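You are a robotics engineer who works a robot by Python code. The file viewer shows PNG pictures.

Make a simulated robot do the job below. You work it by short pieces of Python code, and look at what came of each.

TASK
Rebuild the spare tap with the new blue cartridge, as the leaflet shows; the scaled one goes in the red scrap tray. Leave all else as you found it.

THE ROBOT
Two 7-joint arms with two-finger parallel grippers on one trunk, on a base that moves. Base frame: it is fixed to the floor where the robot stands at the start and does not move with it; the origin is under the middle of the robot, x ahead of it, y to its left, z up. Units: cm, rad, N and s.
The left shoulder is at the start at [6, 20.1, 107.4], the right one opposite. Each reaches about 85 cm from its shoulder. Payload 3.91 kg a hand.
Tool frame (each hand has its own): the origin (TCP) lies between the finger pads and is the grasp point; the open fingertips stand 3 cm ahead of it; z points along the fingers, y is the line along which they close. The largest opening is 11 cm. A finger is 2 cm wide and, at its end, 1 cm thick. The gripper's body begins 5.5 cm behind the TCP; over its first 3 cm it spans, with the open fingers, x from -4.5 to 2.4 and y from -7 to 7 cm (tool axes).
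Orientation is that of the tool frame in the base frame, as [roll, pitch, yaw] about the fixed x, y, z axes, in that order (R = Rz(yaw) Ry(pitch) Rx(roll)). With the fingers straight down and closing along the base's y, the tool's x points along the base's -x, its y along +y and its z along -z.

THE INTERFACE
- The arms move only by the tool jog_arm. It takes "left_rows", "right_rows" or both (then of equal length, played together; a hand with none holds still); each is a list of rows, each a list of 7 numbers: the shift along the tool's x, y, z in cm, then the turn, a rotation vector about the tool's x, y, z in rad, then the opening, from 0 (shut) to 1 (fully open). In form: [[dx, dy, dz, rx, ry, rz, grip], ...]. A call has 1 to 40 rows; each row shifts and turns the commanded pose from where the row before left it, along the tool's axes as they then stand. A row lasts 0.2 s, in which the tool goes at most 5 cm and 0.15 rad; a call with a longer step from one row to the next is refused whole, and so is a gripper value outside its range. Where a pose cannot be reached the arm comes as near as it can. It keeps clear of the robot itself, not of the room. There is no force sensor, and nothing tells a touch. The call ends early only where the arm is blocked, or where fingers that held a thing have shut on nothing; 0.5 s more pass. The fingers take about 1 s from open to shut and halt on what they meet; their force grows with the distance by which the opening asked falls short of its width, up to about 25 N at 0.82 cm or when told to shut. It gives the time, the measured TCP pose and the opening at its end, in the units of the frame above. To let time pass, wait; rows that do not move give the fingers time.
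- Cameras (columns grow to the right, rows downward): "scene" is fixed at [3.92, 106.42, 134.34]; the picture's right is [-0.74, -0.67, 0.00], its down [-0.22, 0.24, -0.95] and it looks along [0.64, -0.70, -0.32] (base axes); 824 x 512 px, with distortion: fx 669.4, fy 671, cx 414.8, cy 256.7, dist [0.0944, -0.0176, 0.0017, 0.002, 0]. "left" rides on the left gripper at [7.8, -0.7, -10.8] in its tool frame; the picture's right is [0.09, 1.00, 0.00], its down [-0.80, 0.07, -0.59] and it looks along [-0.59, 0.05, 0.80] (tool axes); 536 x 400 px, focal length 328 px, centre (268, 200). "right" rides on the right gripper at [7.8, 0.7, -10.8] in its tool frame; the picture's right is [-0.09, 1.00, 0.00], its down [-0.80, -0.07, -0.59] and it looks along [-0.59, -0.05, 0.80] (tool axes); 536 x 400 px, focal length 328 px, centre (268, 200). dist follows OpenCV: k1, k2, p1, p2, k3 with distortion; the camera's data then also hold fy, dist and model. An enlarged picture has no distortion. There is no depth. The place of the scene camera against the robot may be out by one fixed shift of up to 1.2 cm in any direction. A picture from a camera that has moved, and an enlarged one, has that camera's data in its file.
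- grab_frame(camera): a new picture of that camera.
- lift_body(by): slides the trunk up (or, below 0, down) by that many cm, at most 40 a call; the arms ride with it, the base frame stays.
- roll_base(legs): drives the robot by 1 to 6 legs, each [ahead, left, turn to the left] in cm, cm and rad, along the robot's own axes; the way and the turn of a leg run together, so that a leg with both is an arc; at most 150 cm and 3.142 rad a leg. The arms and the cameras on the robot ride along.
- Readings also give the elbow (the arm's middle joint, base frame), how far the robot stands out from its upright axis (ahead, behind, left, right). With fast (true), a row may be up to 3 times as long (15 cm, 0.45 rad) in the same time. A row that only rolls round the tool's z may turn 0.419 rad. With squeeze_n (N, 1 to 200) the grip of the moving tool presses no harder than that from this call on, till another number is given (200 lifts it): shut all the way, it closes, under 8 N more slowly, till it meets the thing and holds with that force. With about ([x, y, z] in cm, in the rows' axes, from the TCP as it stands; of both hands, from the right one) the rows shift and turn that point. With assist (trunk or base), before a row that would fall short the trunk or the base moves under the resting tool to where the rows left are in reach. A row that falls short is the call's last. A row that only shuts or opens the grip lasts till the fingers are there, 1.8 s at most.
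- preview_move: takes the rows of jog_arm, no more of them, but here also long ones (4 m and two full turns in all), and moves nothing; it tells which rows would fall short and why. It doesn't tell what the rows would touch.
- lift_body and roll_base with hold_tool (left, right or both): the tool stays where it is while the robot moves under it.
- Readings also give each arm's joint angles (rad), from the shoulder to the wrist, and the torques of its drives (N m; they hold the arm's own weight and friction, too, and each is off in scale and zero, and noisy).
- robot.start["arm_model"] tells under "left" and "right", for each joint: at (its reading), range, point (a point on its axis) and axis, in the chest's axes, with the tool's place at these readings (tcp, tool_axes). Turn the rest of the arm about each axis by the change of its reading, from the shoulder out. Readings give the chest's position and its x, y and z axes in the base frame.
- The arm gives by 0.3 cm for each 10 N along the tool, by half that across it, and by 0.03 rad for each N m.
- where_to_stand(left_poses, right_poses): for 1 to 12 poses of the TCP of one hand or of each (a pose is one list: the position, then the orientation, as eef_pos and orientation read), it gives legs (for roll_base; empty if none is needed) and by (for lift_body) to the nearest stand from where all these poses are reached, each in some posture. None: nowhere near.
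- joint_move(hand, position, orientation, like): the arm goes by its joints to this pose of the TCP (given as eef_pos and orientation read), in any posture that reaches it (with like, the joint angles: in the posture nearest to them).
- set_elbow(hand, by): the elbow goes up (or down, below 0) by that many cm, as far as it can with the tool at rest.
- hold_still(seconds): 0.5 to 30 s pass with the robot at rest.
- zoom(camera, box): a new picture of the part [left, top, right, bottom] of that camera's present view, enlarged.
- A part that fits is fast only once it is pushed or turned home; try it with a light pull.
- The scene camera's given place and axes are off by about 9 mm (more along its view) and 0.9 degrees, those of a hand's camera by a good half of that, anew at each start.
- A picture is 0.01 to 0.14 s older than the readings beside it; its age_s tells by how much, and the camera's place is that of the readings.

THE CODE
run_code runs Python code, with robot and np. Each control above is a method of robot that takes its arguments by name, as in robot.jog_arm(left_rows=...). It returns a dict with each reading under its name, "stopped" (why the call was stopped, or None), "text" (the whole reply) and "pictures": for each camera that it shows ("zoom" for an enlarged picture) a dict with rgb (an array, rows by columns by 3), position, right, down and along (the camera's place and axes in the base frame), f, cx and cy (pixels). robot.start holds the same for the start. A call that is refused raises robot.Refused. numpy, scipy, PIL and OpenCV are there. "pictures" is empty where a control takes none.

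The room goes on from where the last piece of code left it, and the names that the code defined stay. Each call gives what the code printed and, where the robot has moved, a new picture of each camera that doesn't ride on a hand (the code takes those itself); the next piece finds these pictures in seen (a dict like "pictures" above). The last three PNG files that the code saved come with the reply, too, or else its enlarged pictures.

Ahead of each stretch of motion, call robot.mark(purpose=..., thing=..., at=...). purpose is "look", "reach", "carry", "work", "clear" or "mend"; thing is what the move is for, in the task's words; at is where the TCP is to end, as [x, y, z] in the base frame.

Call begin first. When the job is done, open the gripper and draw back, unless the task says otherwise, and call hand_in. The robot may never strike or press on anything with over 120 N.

Request:
begin()

```text
The code runs in /workdir/runs/start0.
time_s: 0.0
left_eef_pos: [28.21, 40.9, 117.44]
left_orientation: [-3.139, 0.001, 3.141]
left_grip_width: 11.01
left_joint angles: [0.415, -0.218, 0.024, 1.696, -0.318, 1.527, -0.398]
left_joint torques: [-0.87, -4.79, 2.19, -5.85, -0.04, 0.05, 0.0]
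left_elbow: [-0.75, 28.8, 139.4]
right_eef_pos: [30.7, 2.27, 125.42]
right_orientation: [3.141, 0.0, 3.141]
right_grip_width: 10.98
right_joint angles: [-1.395, 0.389, -0.646, 1.342, -0.023, 1.728, 0.756]
right_joint torques: [-1.44, -5.96, 0.33, -6.49, -0.02, -0.01, -0.11]
right_elbow: [8.38, -18.85, 141.08]
trunk travel left (down, up): [-51.8, 7.2]
robot x, y, heading: [-0.15, 0.33, -0.0]
stands out: [36.0, 28.7, 47.9, 28.7]
chest position: [0.08, 0.14, 107.39]
chest axes: [[1.0, 0.0, -0.0007], [0.0, 1.0, -0.0009], [0.0007, 0.0009, 1.0]]
at 0 s; pictures: scene
```

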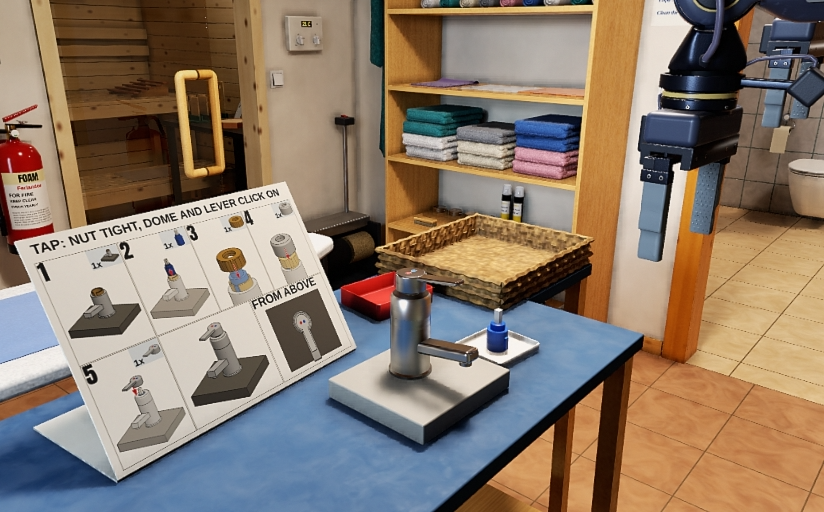

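```python
from PIL import Image
print(robot.start.keys())
print(robot.start['arm_model'])
def save(p,name):
    Image.fromarray(p['rgb']).save(name)
r=robot.zoom(camera='scene',box=[10,170,210,370]); save(r['pictures']['zoom'],'a.png')
print({k:v for k,v in r['pictures']['zoom'].items() if k!='rgb'}, r['pictures']['zoom']['rgb'].shape)
r=robot.zoom(camera='scene',box=[170,170,370,370]); save(r['pictures']['zoom'],'b.png')
r=robot.zoom(camera='scene',box=[70,300,290,490]); save(r['pictures']['zoom'],'c.png')
```

```text
dict_keys(['stopped', 'text', 'time_s', 'left_eef_pos', 'left_orientation', 'left_grip_width', 'left_joint angles', 'left_joint torques', 'left_elbow', 'right_eef_pos', 'right_orientation', 'right_grip_width', 'right_joint angles', 'right_joint torques', 'right_elbow', 'trunk travel left (down, up)', 'robot x, y, heading', 'stands out', 'chest position', 'chest axes', 'pictures', 'arm_model'])
{'left': {'at': [0.41486, -0.21782, 0.02461, 1.69594, -0.31765, 1.52769, -0.39828], 'range': [[-2.25147, 2.25147], [-1.46608, 2.05949], [-2.56563, 2.56563], [0.03491, 2.6529], [-2.86234, 2.86234], [-2.00713, 2.00713], [-3.00197, 3.00197]], 'point': [[5.93, 14.54, -15.08], [5.92, 20.05, 0.04], [3.91, 22.6, 9.65], [-0.79, 28.57, 32.06], [8.41, 32.44, 31.64], [27.94, 40.66, 30.75], [27.95, 40.67, 23.75]], 'axis': [[-0.0007, 0.3421, 0.9397], [-0.4029, 0.8599, -0.3133], [0.1984, -0.2522, -0.9471], [-0.3808, 0.8706, -0.3116], [-0.9208, -0.3877, 0.0421], [-0.388, 0.9217, 0.0005], [-0.0007, -0.0009, 1.0]], 'slides': [False, False, False, False, False, False, False], 'tcp': [27.96, 40.68, 10.25], 'tool_axes': [[-1.0, -0.0001, -0.0007], [-0.0001, 1.0, 0.0009], [0.0007, 0.0009, -1.0]]}, 'right': {'at': [-1.39504, 0.38938, -0.64647, 1.34233, -0.02182, 1.72735, 0.75555], 'range':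 [[-2.25147, 2.25147], [-1.46608, 2.05949], [-2.56563, 2.56563], [0.03491, 2.6529], [-2.86234, 2.86234], [-2.00713, 2.00713], [-3.00197, 3.00197]], 'point': [[5.93, -14.7, -15.1], [5.92, -20.24, 0.01], [6.59, -19.9, 10.12], [8.14, -19.12, 33.72], [15.31, -12.36, 35.29], [30.55, 2.02, 38.63], [30.56, 2.02, 31.63]], 'axis': [[0.0007, 0.3437, -0.9391], [-0.9846, 0.1642, 0.0594], [0.0656, 0.0329, 0.9973], [-0.6884, 0.725, 0.0214], [0.7184, 0.6775, 0.1574], [-0.6861, 0.7275, -0.0002], [0.0013, 0.0009, -1.0]], 'slides': [False, False, False, False, False, False, False], 'tcp': [30.58, 2.04, 18.13], 'tool_axes': [[-1.0, -0.0005, -0.0013], [-0.0005, 1.0, 0.0009], [0.0013, 0.0009, -1.0]]}}
{'position': array([  3.92, 106.42, 134.34]), 'right': array([-0.7409, -0.6716,  0.    ]), 'down': array([-0.2179,  0.2403, -0.9459]), 'along': array([ 0.6353, -0.7008, -0.3244]), 'f': 1730.7, 'cx': 1056.3, 'cy': 222.0, 'age_s': 0.107} (511, 824, 3)
at 0 s; pictures: a.png, b.png, c.png
```

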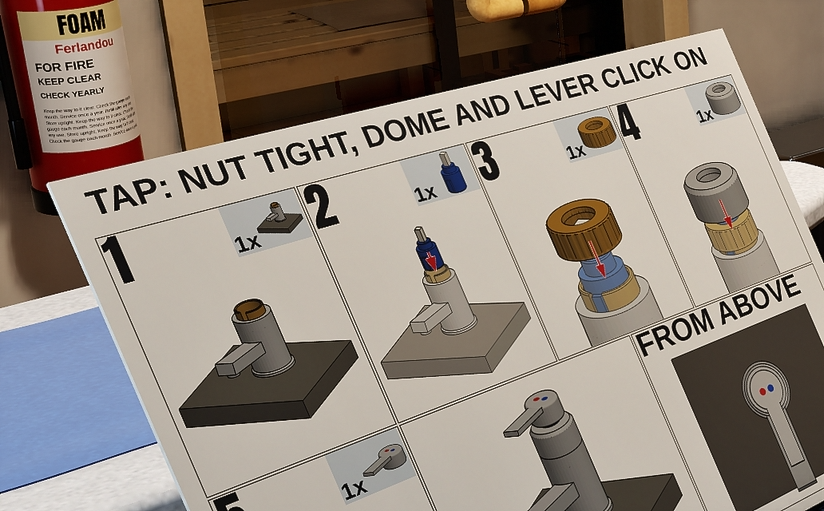

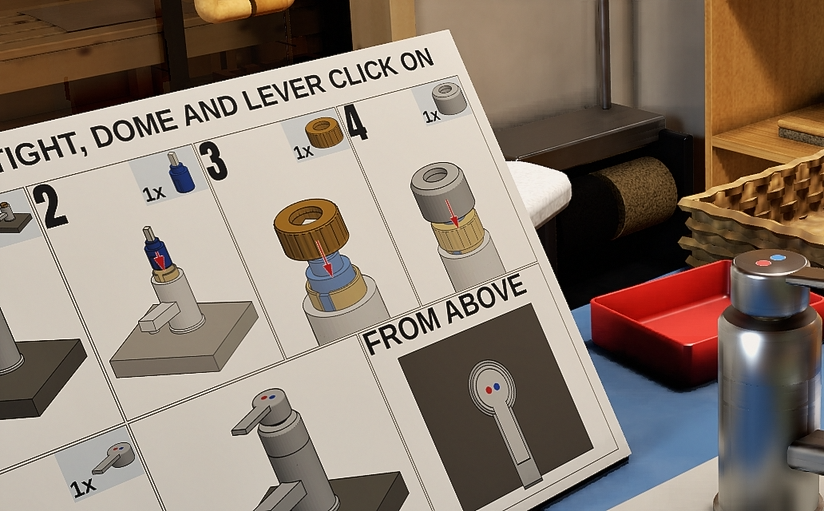

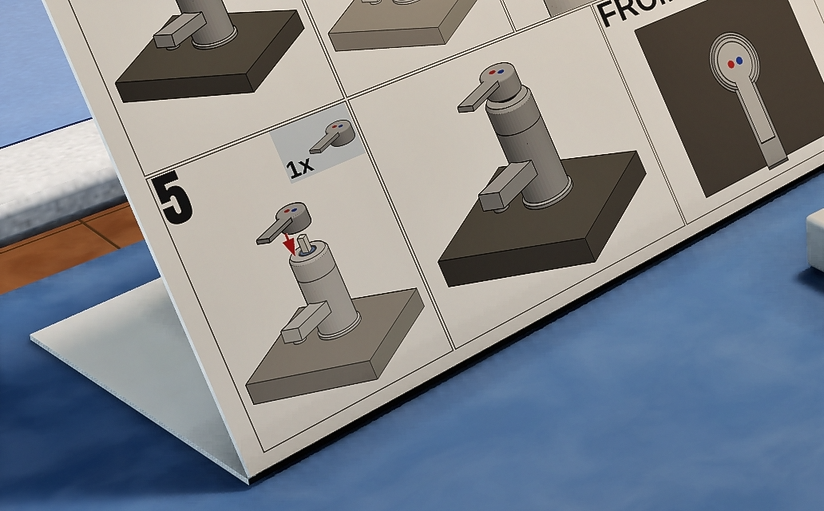

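```python
def Z(cam,box,name=None):
    p=robot.zoom(camera=cam,box=[float(b) for b in box])['pictures']['zoom']
    if name: save(p,name)
    return p
Z('scene',[60,250,190,335],'a.png')
Z('scene',[145,222,275,307],'b.png')
Z('scene',[200,215,330,300],'c.png');
```

```text
at 0 s; pictures: a.png, b.png, c.png
```

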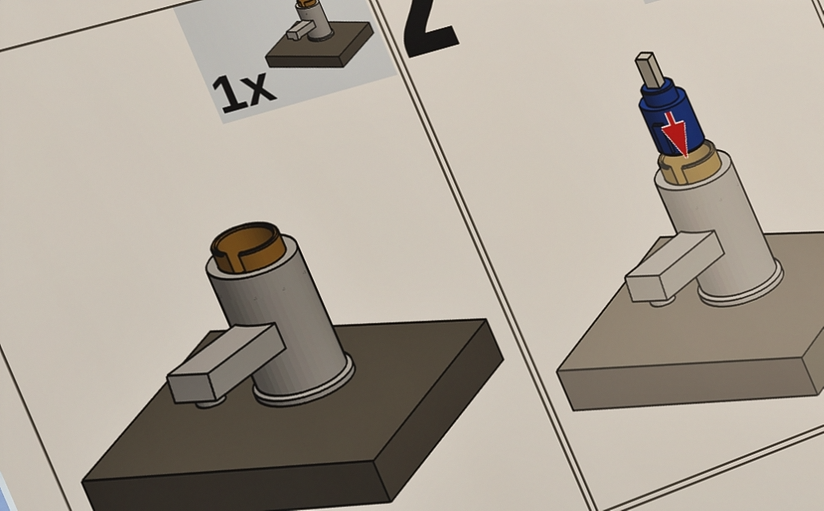

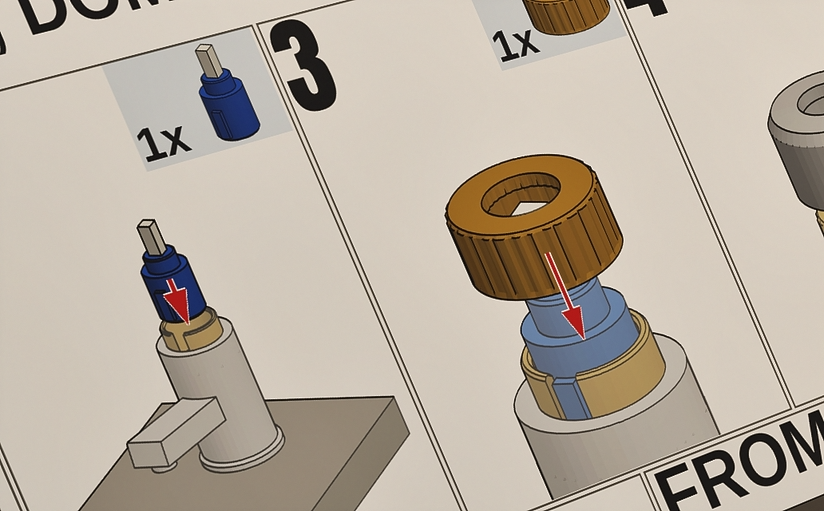

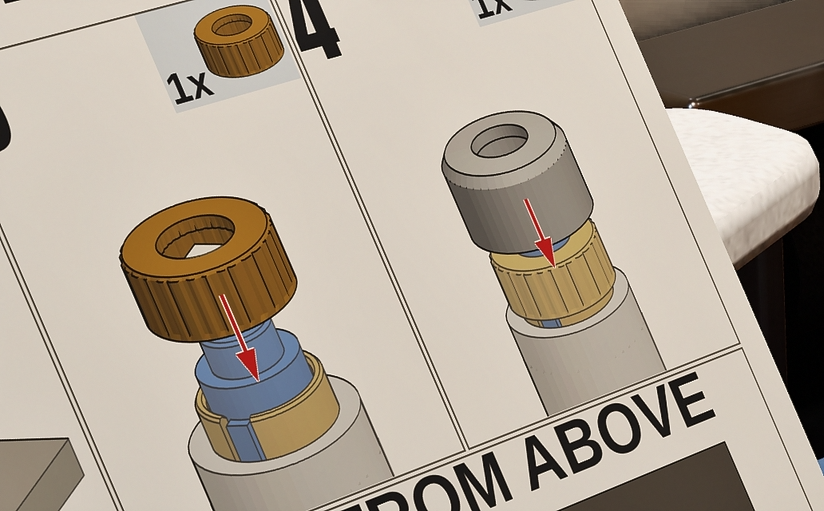

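```python
sA=Z('scene',[320,250,560,450],'a.png')
sB=Z('scene',[430,295,566,380],'b.png')
sC=Z('scene',[360,255,496,340],'c.png');
```

```text
at 0 s; pictures: a.png, b.png, c.png
```

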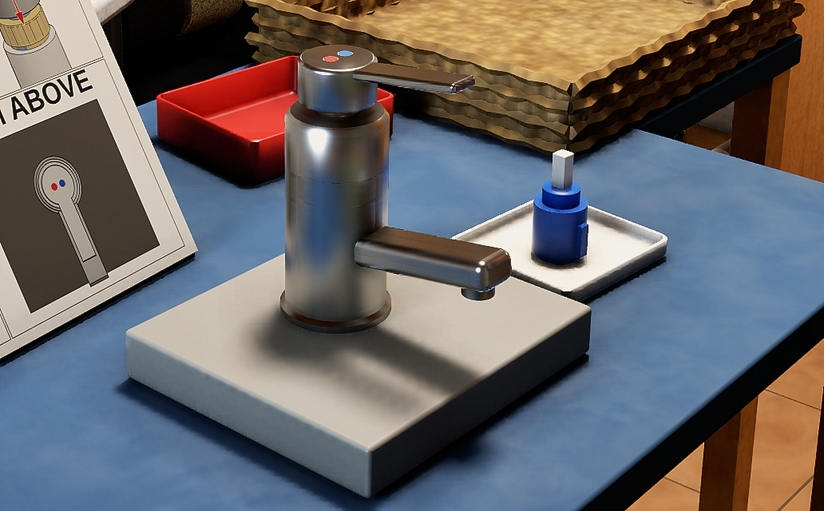

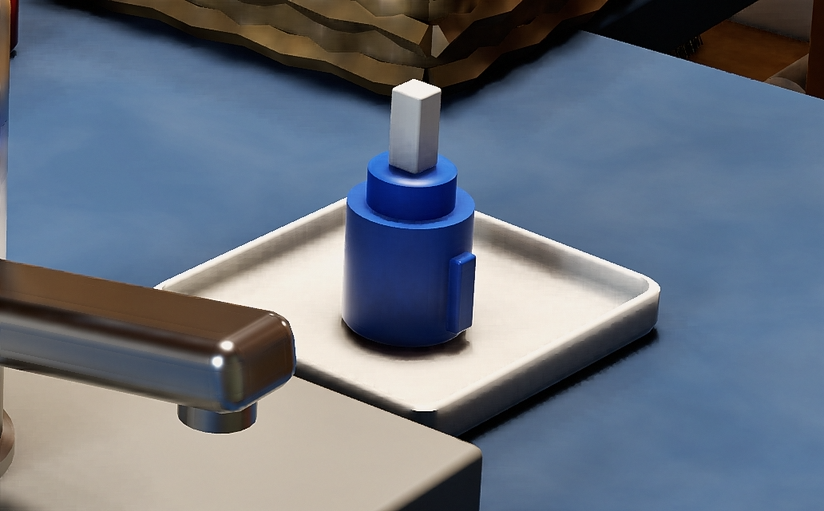

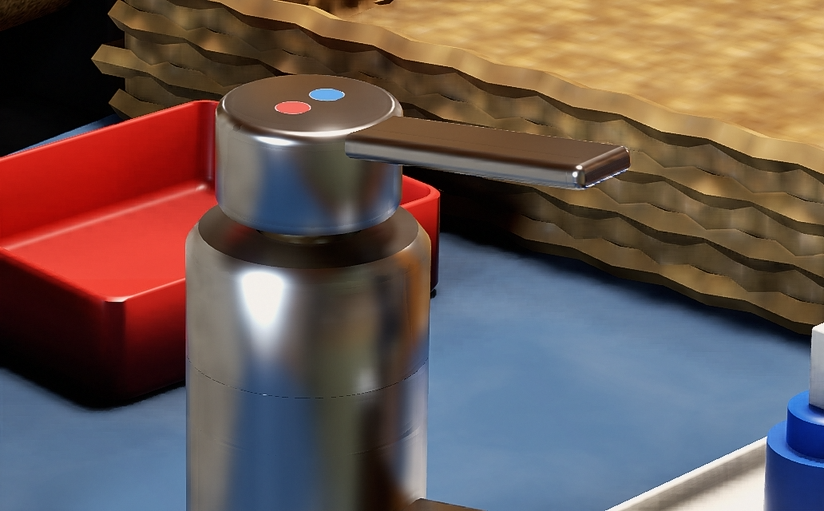

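```python
def G(cam,name=None):
    r=robot.grab_frame(camera=cam)
    p=r['pictures'][cam]
    if name: save(p,name)
    return p
L0=G('left','a.png');R0=G('right','b.png');S0=G('scene')
for p in (L0,R0,S0): print({k:v for k,v in p.items() if k!='rgb'})
```

```text
{'position': array([ 20.48,  40.14, 128.46]), 'right': array([-8.96e-02,  9.96e-01, -9.00e-04]), 'down': array([0.801 , 0.0726, 0.5944]), 'along': array([ 0.592 ,  0.0526, -0.8042]), 'f': 327.8, 'cx': 268.0, 'cy': 200.0, 'age_s': 0.108}
{'position': array([ 22.97,   3.06, 136.41]), 'right': array([ 0.0891,  0.9961, -0.0011]), 'down': array([ 0.8016, -0.071 ,  0.5936]), 'along': array([ 0.5912, -0.0538, -0.8048]), 'f': 327.8, 'cx': 268.0, 'cy': 200.0, 'age_s': 0.115}
{'position': array([  3.92, 106.42, 134.34]), 'right': array([-0.7409, -0.6716,  0.    ]), 'down': array([-0.2179,  0.2403, -0.9459]), 'along': array([ 0.6353, -0.7008, -0.3244]), 'f': 669.4, 'cx': 414.8, 'cy': 256.7, 'fy': 671.0, 'dist': array([ 0.0944, -0.0176,  0.0017,  0.002 ,  0.    ]), 'model': 'radial', 'age_s': 0.107}
at 0 s; pictures: a.png, b.png
```

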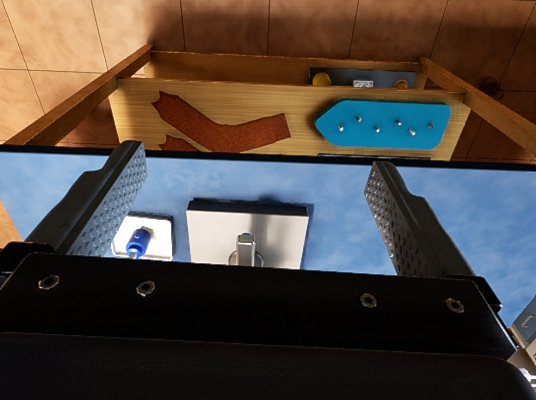

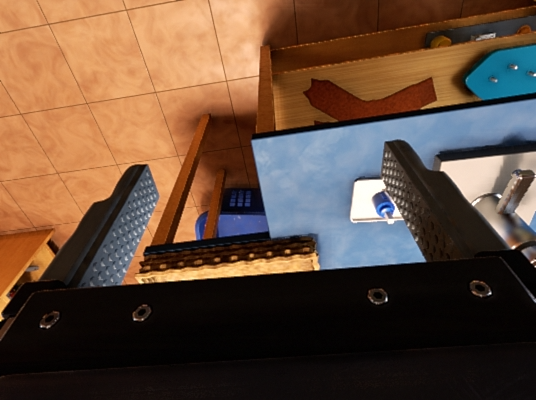

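```python
import cv2
from scipy.spatial.transform import Rotation as Rot
def ray(p,u,v):
    if 'dist' in p and p.get('dist') is not None:
        K=np.array([[p['f'],0,p['cx']],[0,p.get('fy',p['f']),p['cy']],[0,0,1]])
        xy=cv2.undistortPoints(np.array([[[u,v]]],float),K,np.array(p['dist'],float))[0,0]
        x,y=xy
    else:
        x=(u-p['cx'])/p['f']; y=(v-p['cy'])/p.get('fy',p['f'])
    d=np.array(p['along'])+x*np.array(p['right'])+y*np.array(p['down'])
    return np.array(p['position'],float), d/np.linalg.norm(d)
def tri(*obs):
    A=np.zeros((3,3));b=np.zeros(3);rs=[]
    for p,u,v in obs:
        o,d=ray(p,u,v);M=np.eye(3)-np.outer(d,d);A+=M;b+=M@o;rs.append((o,M))
    X=np.linalg.solve(A,b)
    return X,[round(float(np.linalg.norm(M@(X-o))),2) for o,M in rs]
def onz(p,u,v,z):
    o,d=ray(p,u,v);return o+d*(z-o[2])/d[2]
def proj(p,X):
    X=np.atleast_2d(np.array(X,float))-np.array(p['position'])
    M=np.array([p['right'],p['down'],p['along']]).T
    c=np.linalg.solve(M,X.T).T
    x=c[:,0]/c[:,2];y=c[:,1]/c[:,2]
    if p.get('dist') is not None:
        k1,k2,p1,p2,k3=p['dist'];r2=x*x+y*y;k=1+k1*r2+k2*r2**2
        x,y=x*k+2*p1*x*y+p2*(r2+2*x*x),y*k+p1*(r2+2*y*y)+2*p2*x*y
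    return np.stack([p['cx']+p['f']*x,p['cy']+p.get('fy',p['f'])*y],1).squeeze()
np.set_printoptions(precision=3,suppress=True)
lA=Z('left',[100,150,330,290],'a.png')
rA=Z('right',[340,120,536,270],'b.png')
lB=Z('left',[95,195,195,270],'c.png')
print(lA['rgb'].shape)
```

```text
(400, 536, 3)
at 0 s; pictures: a.png, b.png, c.png
```

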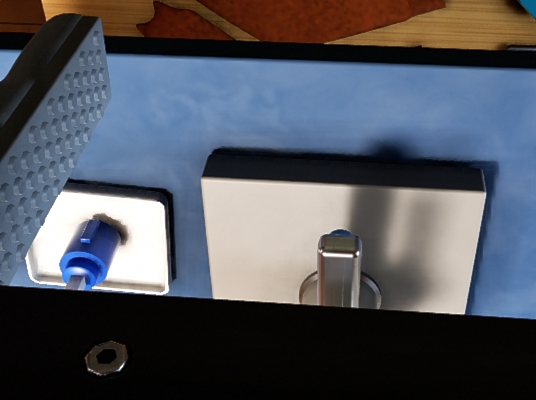

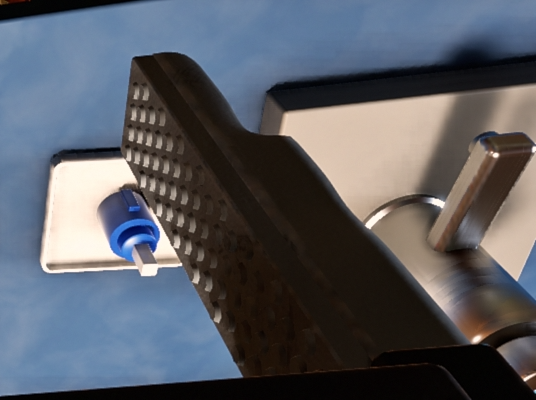

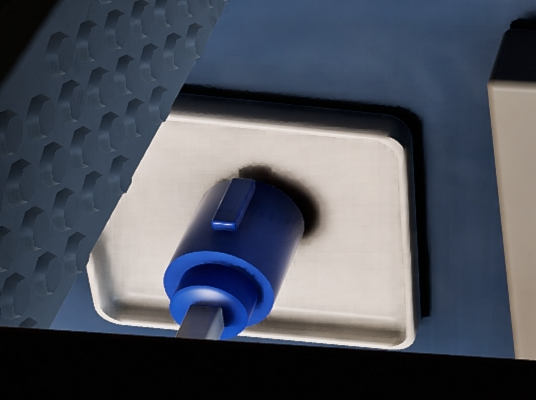

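```python
print('plate FL',tri((sA,371,450),(lA,486,192)))
print('plate FR',tri((sA,591,305),(lA,202,178)), tri((sA,591,305),(rA,281,109)), tri((lA,202,178),(rA,281,109)))
print('stem top',tri((sB,416,88),(rA,149,270)))
print('rib top',tri((sB,466,258),(lB,223,226)),tri((sB,466,258),(rA,134,209)),tri((lB,223,226),(rA,134,209)))
print('table corner',tri((S0,644,335),(R0,252,140)))
print('spout tip',tri((sA,491,257),(lA,340,244)),tri((sA,491,257),(rA,511,145)))
```

```text
plate FL (array([54.041, 49.888, 85.805]), [0.53, 0.53])
plate FR (array([54.667, 29.68 , 85.681]), [0.55, 0.55]) (array([53.891, 30.471, 86.013]), [0.24, 0.24]) (array([53.713, 30.042, 87.271]), [0.28, 0.28])
stem top (array([62.639, 21.649, 90.569]), [0.59, 0.59])
rib top (array([61.577, 20.494, 85.438]), [0.68, 0.68]) (array([60.767, 21.695, 86.06 ]), [0.63, 0.63]) (array([60.374, 21.356, 87.612]), [0.01, 0.01])
table corner (array([48.196, -2.333, 82.267]), [0.79, 0.79])
spout tip (array([54.154, 39.827, 92.518]), [0.2, 0.2]) (array([53.436, 40.642, 92.946]), [0.07, 0.07])
at 0 s; pictures: none, as the robot has not moved
```

```python
zt=82.5
for n,(u,v) in dict(red_near_bottom=(255,184),red_left_bottom=(158,142),plate_nb=(369,497),plate_lb=(129,380),plate_rb=(589,352),white_r=(666,253),white_n=(578,303)).items(): print(n,onz(sA,u,v,zt))
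for n,(u,v) in dict(red_l=(158,96),red_n=(256,142),red_f=(296,56),red_r=(393,94)).items(): print(n,onz(sA,u,v,zt+3.5))
for n,(u,v) in dict(pl=(126,331),pn=(371,450),pr=(591,305),tapbase=(335,303)).items(): print(n,onz(sA,u,v,85.7))
for n,(u,v) in dict(leaf_r=(356,349),leaf_l=(117,481),leaf_back=(33,428),table_c=(644,335),table_e=(435,511),table_back=(0,422),table_r=(535,300)).items(): print(n,onz(S0,u,v,zt))
ax=onz(sA,335,303,85.9)
def hgt(p,u,v,ax):
    o,d=ray(p,u,v); t=np.dot(ax[:2]-o[:2],d[:2])/np.dot(d[:2],d[:2]); return o+t*d
for n,(u,v) in dict(top_c=(309,104),top_l=(216,106),top_r=(402,106),levb_l=(217,202),levb_r=(402,202),dome_l=(186,245),dome_r=(430,245),domet_l=(198,226),seam_l=(186,354),seam_r=(429,354)).items(): print(n,hgt(sC,u,v,ax))
cx=onz(sB,407,318,83.0); print(cx)
for n,(u,v) in dict(top=(416,88),stem_l=(391,90),stem_r=(441,90),neck_l=(367,169),neck_r=(457,171),sh_l=(346,203),sh_r=(475,206),b_l=(342,315)).items(): print(n,hgt(sB,u,v,cx))
```

```text
red_near_bottom [85.503 26.381 82.5  ]
red_left_bottom [96.462 25.901 82.5  ]
plate_nb [53.901 49.664 82.5  ]
plate_lb [71.677 50.347 82.5  ]
plate_rb [53.951 30.008 82.5  ]
white_r [57.581 15.888 82.5  ]
white_n [57.914 25.474 82.5  ]
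red_l [96.885 25.355 86.   ]
red_n [85.045 26.651 86.   ]
red_f [95.206 11.949 86.   ]
red_r [83.912 13.035 86.   ]
pl [71.661 50.411 85.7  ]
pn [53.404 50.094 85.7  ]
pr [53.878 30.161 85.7  ]
tapbase [65.116 40.02  85.7  ]
leaf_r [80.443 36.906 82.5  ]
leaf_l [76.583 79.287 82.5  ]
leaf_back [96.061 81.393 82.5  ]
table_c [47.025 -1.293 82.5  ]
table_e [44.627 58.156 82.5  ]
table_back [100.985  83.664  82.5  ]
table_r [69.729 -1.993 82.5  ]
top_c [ 64.735  40.175 101.153]
top_l [ 66.325  41.702 101.126]
top_r [ 63.072  38.727 101.119]
levb_l [66.325 41.701 98.681]
levb_r [63.061 38.718 98.674]
dome_l [66.851 42.241 97.592]
dome_r [62.536 38.29  97.58 ]
domet_l [66.647 42.03  98.074]
seam_l [66.874 42.265 94.747]
seam_r [62.537 38.291 94.733]
[62.391 21.258 83.   ]
top [62.416 21.276 90.009]
stem_l [62.974 21.664 89.911]
stem_r [61.851 20.893 89.99 ]
neck_l [63.437 21.996 87.503]
neck_r [61.4   20.595 87.593]
sh_l [63.875 22.316 86.441]
sh_r [60.947 20.302 86.572]
b_l [63.868 22.311 82.987]
at 0 s; pictures: none, as the robot has not moved
```

```python
AM=robot.start['arm_model']
def Rdown(yaw=0.,tilt=0.,az=0.):
    # fingers down, turned by yaw about base z; tilt leans the fingertips toward azimuth az
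    R0=np.array([[-1,0,0],[0,1,0],[0,0,-1.]])
    R=Rot.from_euler('z',yaw).as_matrix()@R0
    a=np.array([np.sin(az),-np.cos(az),0])
    return Rot.from_rotvec(a*tilt).as_matrix()@R
def pose6(p,R): return [float(x) for x in p]+[float(x) for x in Rot.from_matrix(R).as_euler('xyz')]
print(Rdown(0,0.3,0))
Lp=[pose6([65,40,99],Rdown()),pose6([65,40,108],Rdown()),pose6([60,58,86],Rdown()),pose6([68,60,86],Rdown())]
Rp=[pose6([65,40,101],Rdown()),pose6([65,40,110],Rdown()),pose6([62,21,91],Rdown()),pose6([88,19,91],Rdown()),pose6([88,19,98],Rdown())]
print(robot.where_to_stand(left_poses=Lp,right_poses=Rp)['text'])
print(robot.where_to_stand(left_poses=Lp,right_poses=Rp[:3])['text'])
for h in ('left','right'):
    P=np.array(AM[h]['point']);print(np.linalg.norm(P[3]-P[1]),np.linalg.norm(P[5]-P[3]),np.linalg.norm(np.array(AM[h]['tcp'])-P[5]))
Z('scene',[320,200,620,340],'a.png');
```

```text
[[-0.955  0.     0.296]
 [ 0.     1.     0.   ]
 [-0.296  0.    -0.955]]
legs: [[15.0, 37.5, 0.0], [0.0, 0.0, 0.524]]
by: 0.0
legs: [[15.0, 37.5, 0.0]]
by: 0.0
33.80672862020222 31.197709851846497 20.500019512185837
33.80158132395584 31.19640684437873 20.500031707292557
at 0 s; pictures: scene, a.png
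```

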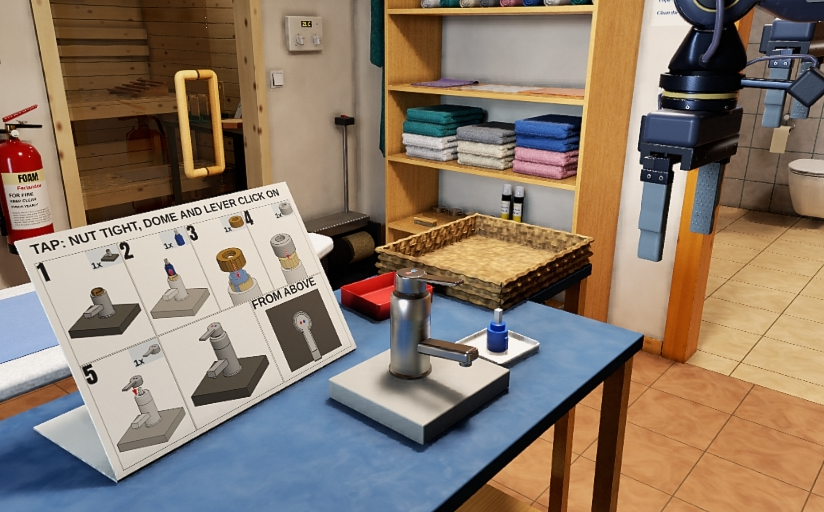

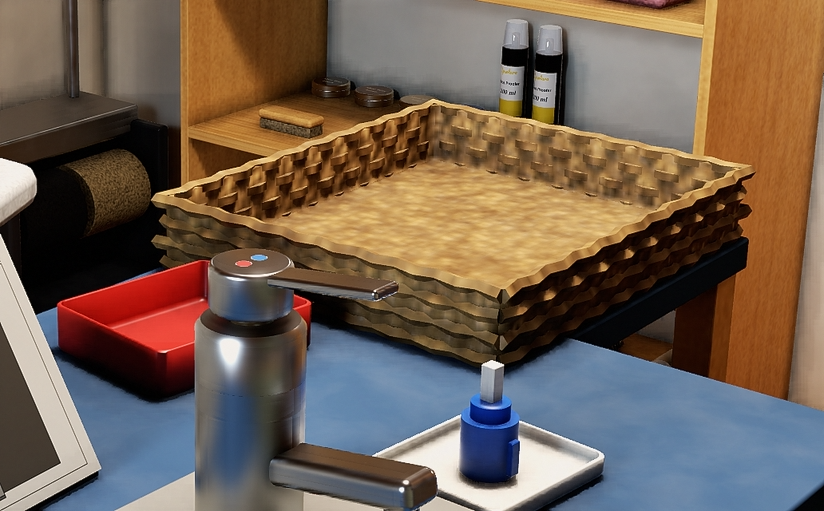

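```python
LOG=[]
def show(r,hands=('left','right')):
    LOG.append(r)
    print('t',r['time_s'],'stopped',r['stopped'])
    for h in hands:
        print(h,r[h+'_eef_pos'],r[h+'_orientation'],'w',r[h+'_grip_width'],'\n   q',r[h+'_joint angles'],'\n   tau',r[h+'_joint torques'],'elbow',r[h+'_elbow'])
    print('base',r['robot x, y, heading'],'chest',r['chest position'])
robot.mark(purpose='reach',thing='spare tap',at=[28,82,117])
st=robot.roll_base(legs=[[19.3,31.0,0.32]]); show(st); print(st['text'])
L1=G('left','a.png');R1=G('right','b.png')
```

```text
t 2.2 stopped None
left [27.98, 81.83, 117.54] [-3.138, -0.001, -2.823] w 11.01 
   q [0.414, -0.22, 0.026, 1.696, -0.318, 1.531, -0.396] 
   tau [-1.41, -6.01, 2.87, -5.58, -0.03, 0.15, 0.05] elbow [4.3, 60.81, 139.51]
right [42.47, 45.89, 125.4] [-3.139, -0.001, -2.824] w 10.98 
   q [-1.396, 0.384, -0.648, 1.346, -0.024, 1.73, 0.756] 
   tau [-1.68, -7.13, -0.04, -6.11, -0.13, 0.09, -0.12] elbow [27.78, 18.3, 141.23]
base [14.12, 34.51, 0.315] chest [14.08, 34.31, 107.36]
time_s: 2.2
left_eef_pos: [27.98, 81.83, 117.54]
left_orientation: [-3.138, -0.001, -2.823]
left_grip_width: 11.01
left_joint angles: [0.414, -0.22, 0.026, 1.696, -0.318, 1.531, -0.396]
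left_joint torques: [-1.41, -6.01, 2.87, -5.58, -0.03, 0.15, 0.05]
left_elbow: [4.3, 60.81, 139.51]
right_eef_pos: [42.47, 45.89, 125.4]
right_orientation: [-3.139, -0.001, -2.824]
right_grip_width: 10.98
right_joint angles: [-1.396, 0.384, -0.648, 1.346, -0.024, 1.73, 0.756]
right_joint torques: [-1.68, -7.13, -0.04, -6.11, -0.13, 0.09, -0.12]
right_elbow: [27.78, 18.3, 141.23]
trunk travel left (down, up): [-51.8, 7.2]
robot x, y, heading: [14.12, 34.51, 0.315]
stands out: [36.2, 28.7, 48.1, 28.7]
chest position: [14.08, 34.31, 107.36]
chest axes: [[0.9502, 0.3117, -0.0022], [-0.3117, 0.9502, -0.0032], [0.0011, 0.0037, 1.0]]
at 2 s; pictures: scene, a.png, b.png
```

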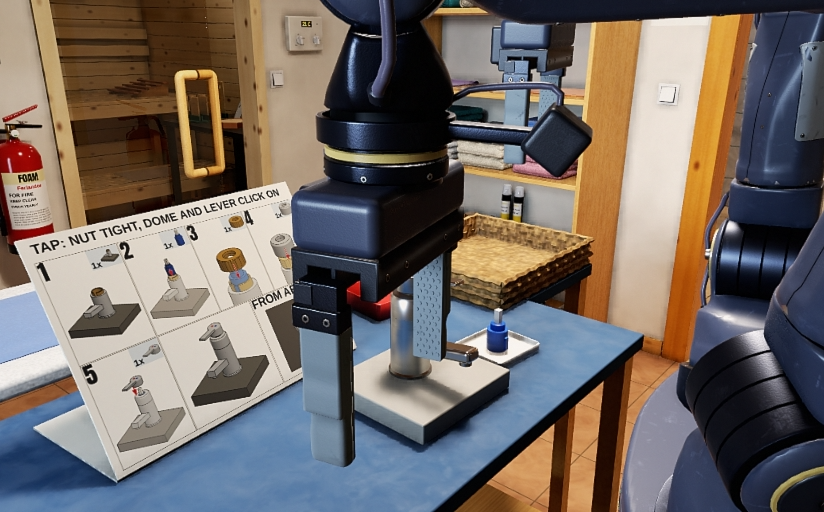

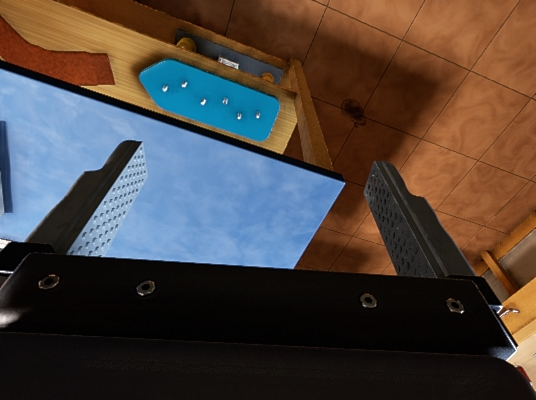

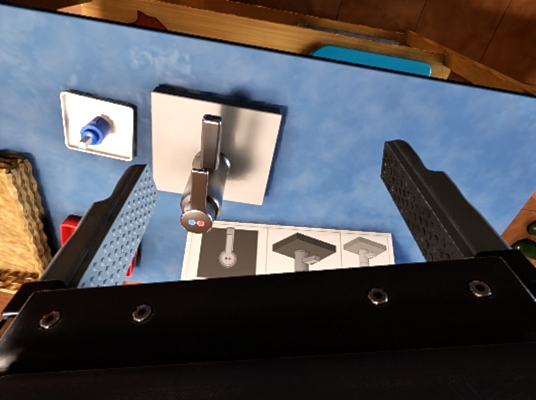

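```python
def TP(r,h): return np.array(r[h+'_eef_pos'],float),Rot.from_euler('xyz',r[h+'_orientation']).as_matrix()
def mount(p,r,h):
    t,R=TP(r,h); return R.T@(p['position']-t), R.T@np.array([p['right'],p['down'],p['along']]).T
for p,r,h in ((L0,robot.start,'left'),(L1,st,'left'),(R0,robot.start,'right'),(R1,st,'right')): print(h,*mount(p,r,h))
for p in (L0,lA,lB): p['st']=robot.start;p['cam']='left'
for p in (R0,rA): p['st']=robot.start;p['cam']='right'
for p in (S0,sA,sB,sC): p['st']=robot.start;p['cam']='scene'
L1['st']=st;L1['cam']='left';R1['st']=st;R1['cam']='right'
def Z(cam,box,name=None):
    p=robot.zoom(camera=cam,box=[float(b) for b in box])['pictures']['zoom'];p['st']=st;p['cam']=cam
    if name: save(p,name)
    return p
def G(cam,name=None):
    p=robot.grab_frame(camera=cam)['pictures'][cam];p['st']=st;p['cam']=cam
    if name: save(p,name)
    return p
def save(p,name,s=None):
    im=Image.fromarray(p['rgb'])
    if im.width<600: im=im.resize((im.width*2,im.height*2),Image.BICUBIC)
    im.save(name)
r1A=Z('right',[110,75,330,240],'a.png')
r1B=Z('right',[45,85,151,165],'b.png')
r1C=Z('right',[150,165,246,237],'c.png')
print(robot.grab_frame(camera='right').keys())
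```

```text
left [  7.719  -0.793 -11.026] [[ 0.09  -0.802 -0.591]
 [ 0.996  0.072  0.055]
 [-0.002 -0.594  0.805]]
left [  7.813  -0.677 -10.85 ] [[ 0.085 -0.801 -0.592]
 [ 0.996  0.069  0.05 ]
 [ 0.001 -0.594  0.804]]
right [  7.73    0.792 -10.99 ] [[-0.089 -0.802 -0.591]
 [ 0.996 -0.07  -0.054]
 [ 0.002 -0.594  0.805]]
right [  7.702   0.72  -11.104] [[-0.088 -0.802 -0.592]
 [ 0.996 -0.069 -0.054]
 [ 0.002 -0.594  0.805]]
dict_keys(['stopped', 'text', 'taken', 'pictures'])
at 2 s; pictures: a.png, b.png, c.png
```

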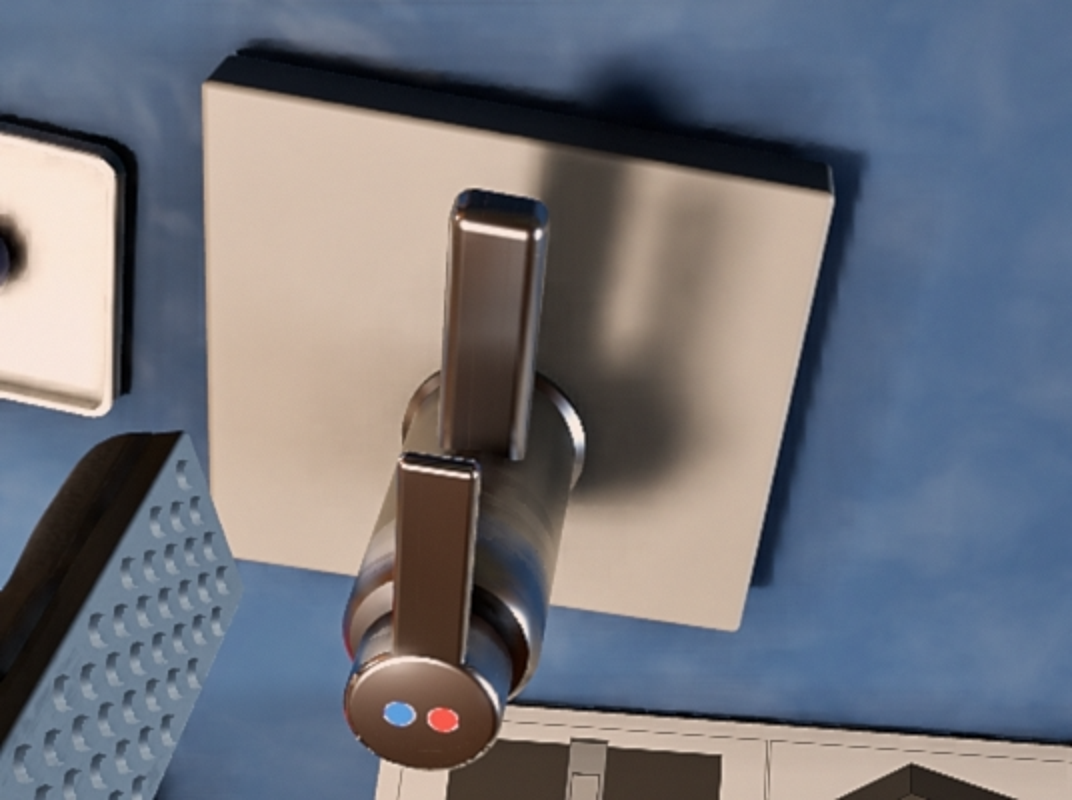

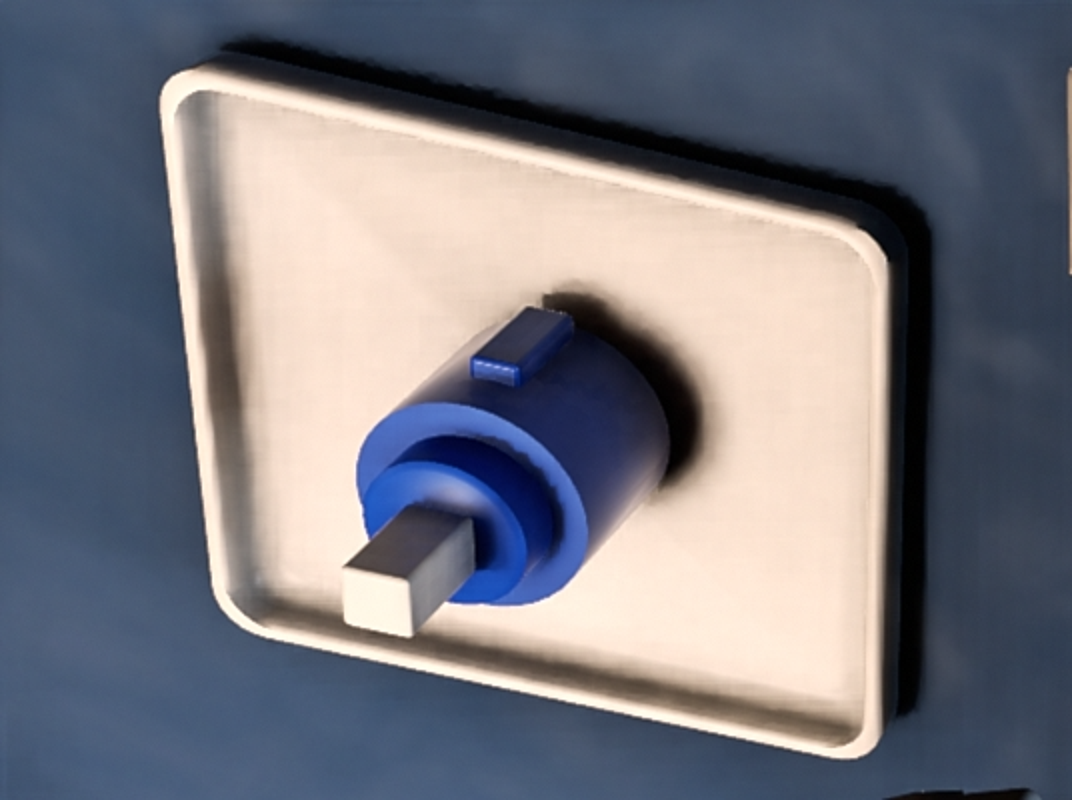

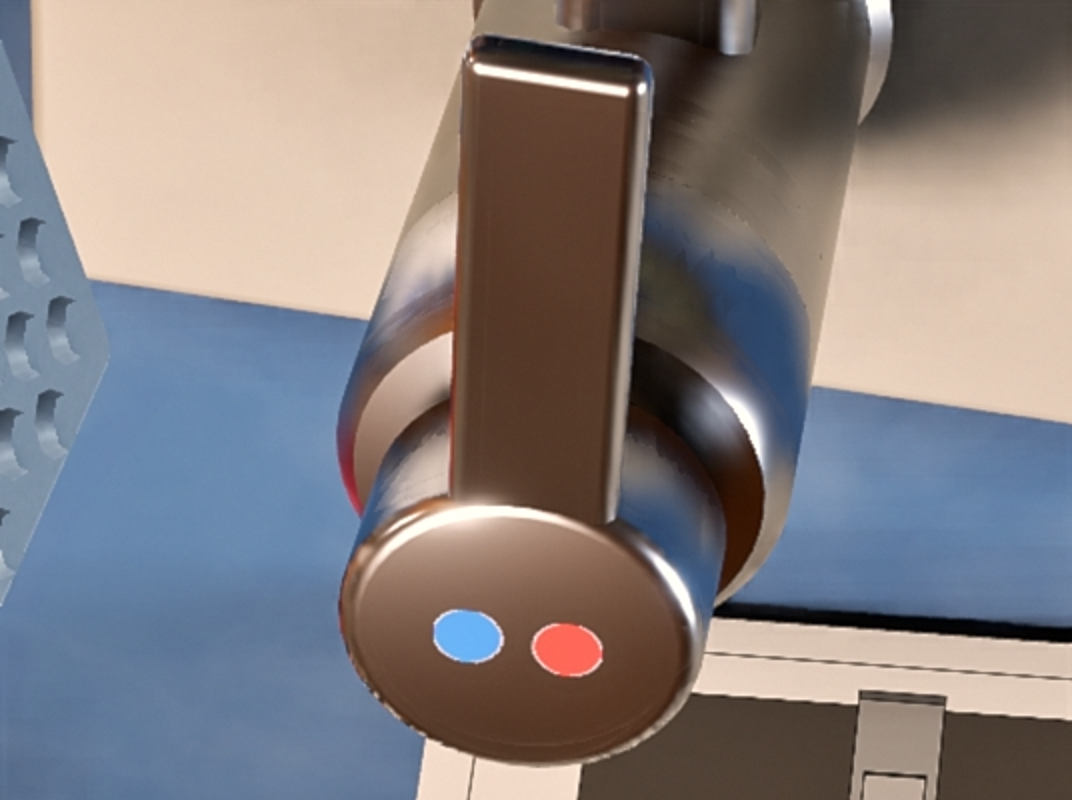

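```python
S1=G('scene')
s1A=Z('scene',[240,300,520,475],'a.png')
l1A=Z('left',[60,125,200,230],'b.png')
l1B=Z('left',[330,145,470,250],'c.png')
```

```text
at 2 s; pictures: a.png, b.png, c.png
```

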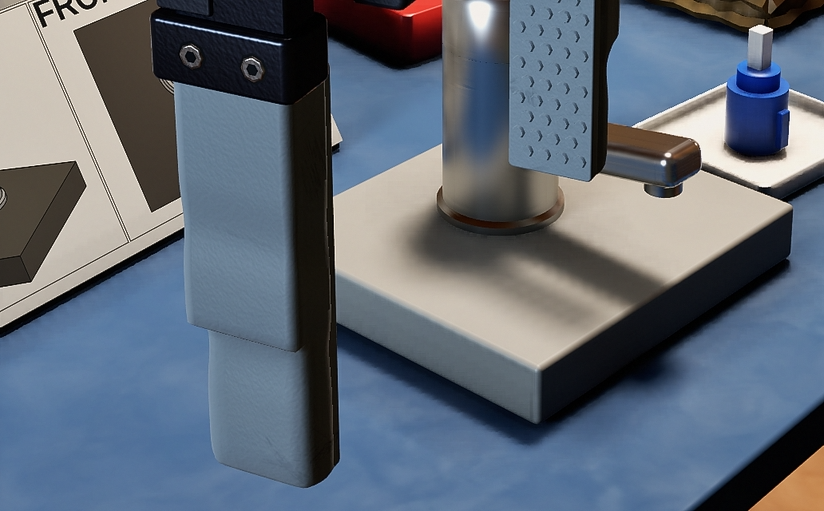

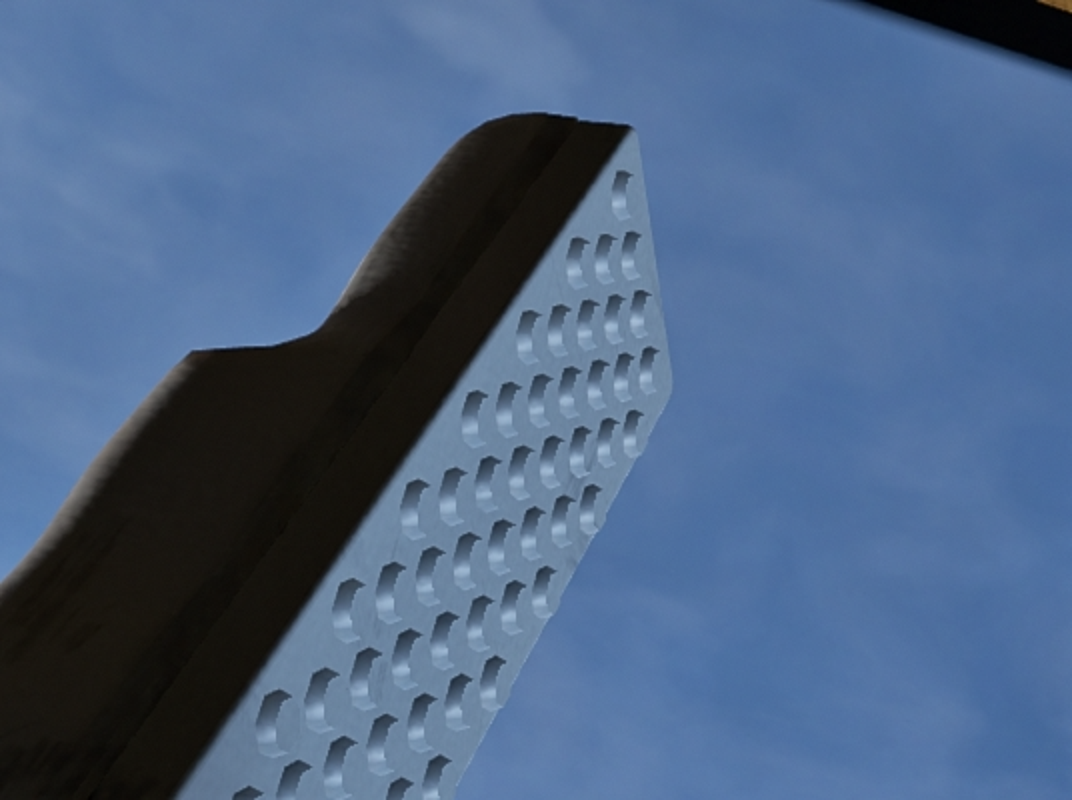

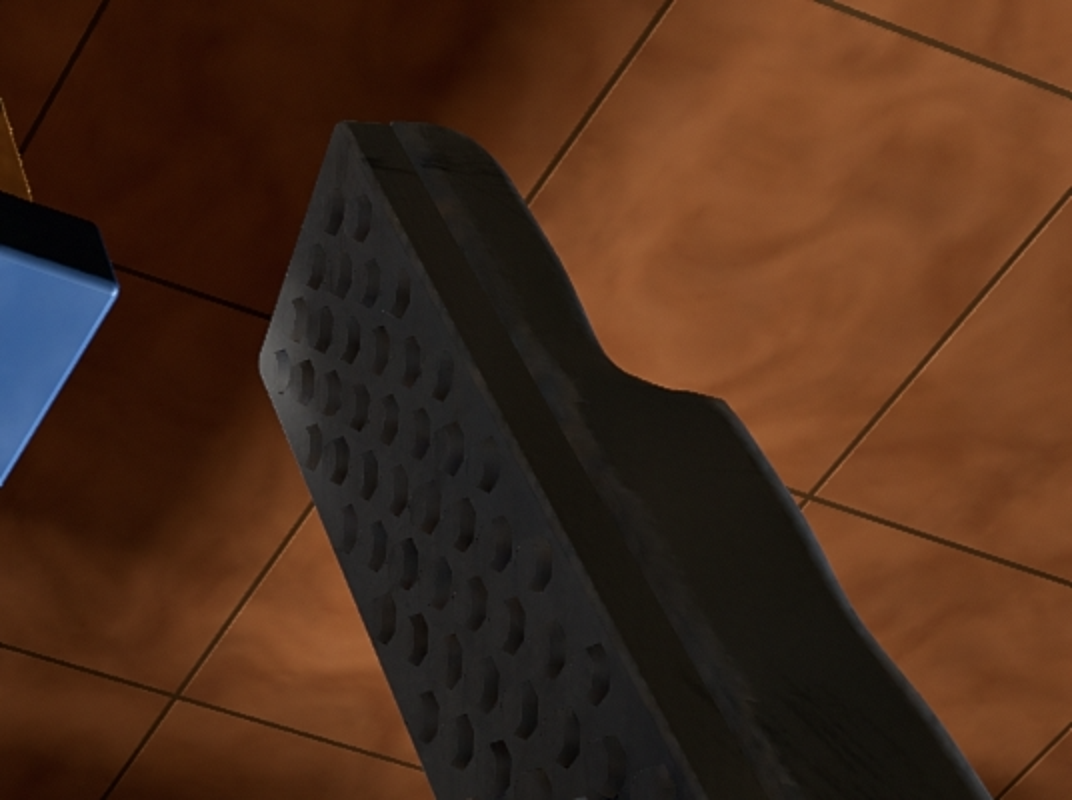

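```python
def ftips(r,h,w=None):
    t,R=TP(r,h); w=r[h+'_grip_width'] if w is None else w
    return np.array([t+R@np.array([x,y*w/2,3]) for y in(-1,1) for x in (1,-1)])
print(proj(l1A,ftips(st,'left'))*2); print(proj(l1B,ftips(st,'left'))*2); print(proj(s1A,ftips(st,'left')))
r1D=Z('right',[70,145,210,250],'b.png')
r1E=Z('right',[340,125,480,230],'c.png')
print(proj(r1D,ftips(st,'right'))*2); print(proj(r1E,ftips(st,'right'))*2)
s1B=Z('scene',[470,100,606,185],'a.png'); print(proj(s1B,ftips(st,'right')))
print(proj(S0,ftips(robot.start,'left')),proj(S0,ftips(robot.start,'right')))
```

```text
[[ 687.587   52.75 ]
 [ 727.428  339.217]
 [2488.944  192.928]
 [2399.467  459.968]]
[[-1369.613   -99.65 ]
 [-1329.772   186.817]
 [  431.744    40.528]
 [  342.267   307.568]]
[[598.384 150.233]
 [514.842 133.678]
 [360.534 421.31 ]
 [259.311 394.181]]
[[ 622.927    7.713]
 [ 711.352  274.536]
 [2402.628 -134.356]
 [2364.632  152.561]]
[[-1434.273   160.113]
 [-1345.848   426.936]
 [  345.428    18.044]
 [  307.432   304.961]]
[[494.664 231.228]
 [389.09  224.465]
 [338.215 330.946]
 [219.389 322.062]]
[[707.356 224.815]
 [687.65  221.288]
 [661.986 249.719]
 [641.092 245.248]] [[803.87  109.348]
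 [787.658 108.453]
 [778.901 117.476]
 [761.807 116.368]]
at 2 s; pictures: b.png, c.png, a.png
```

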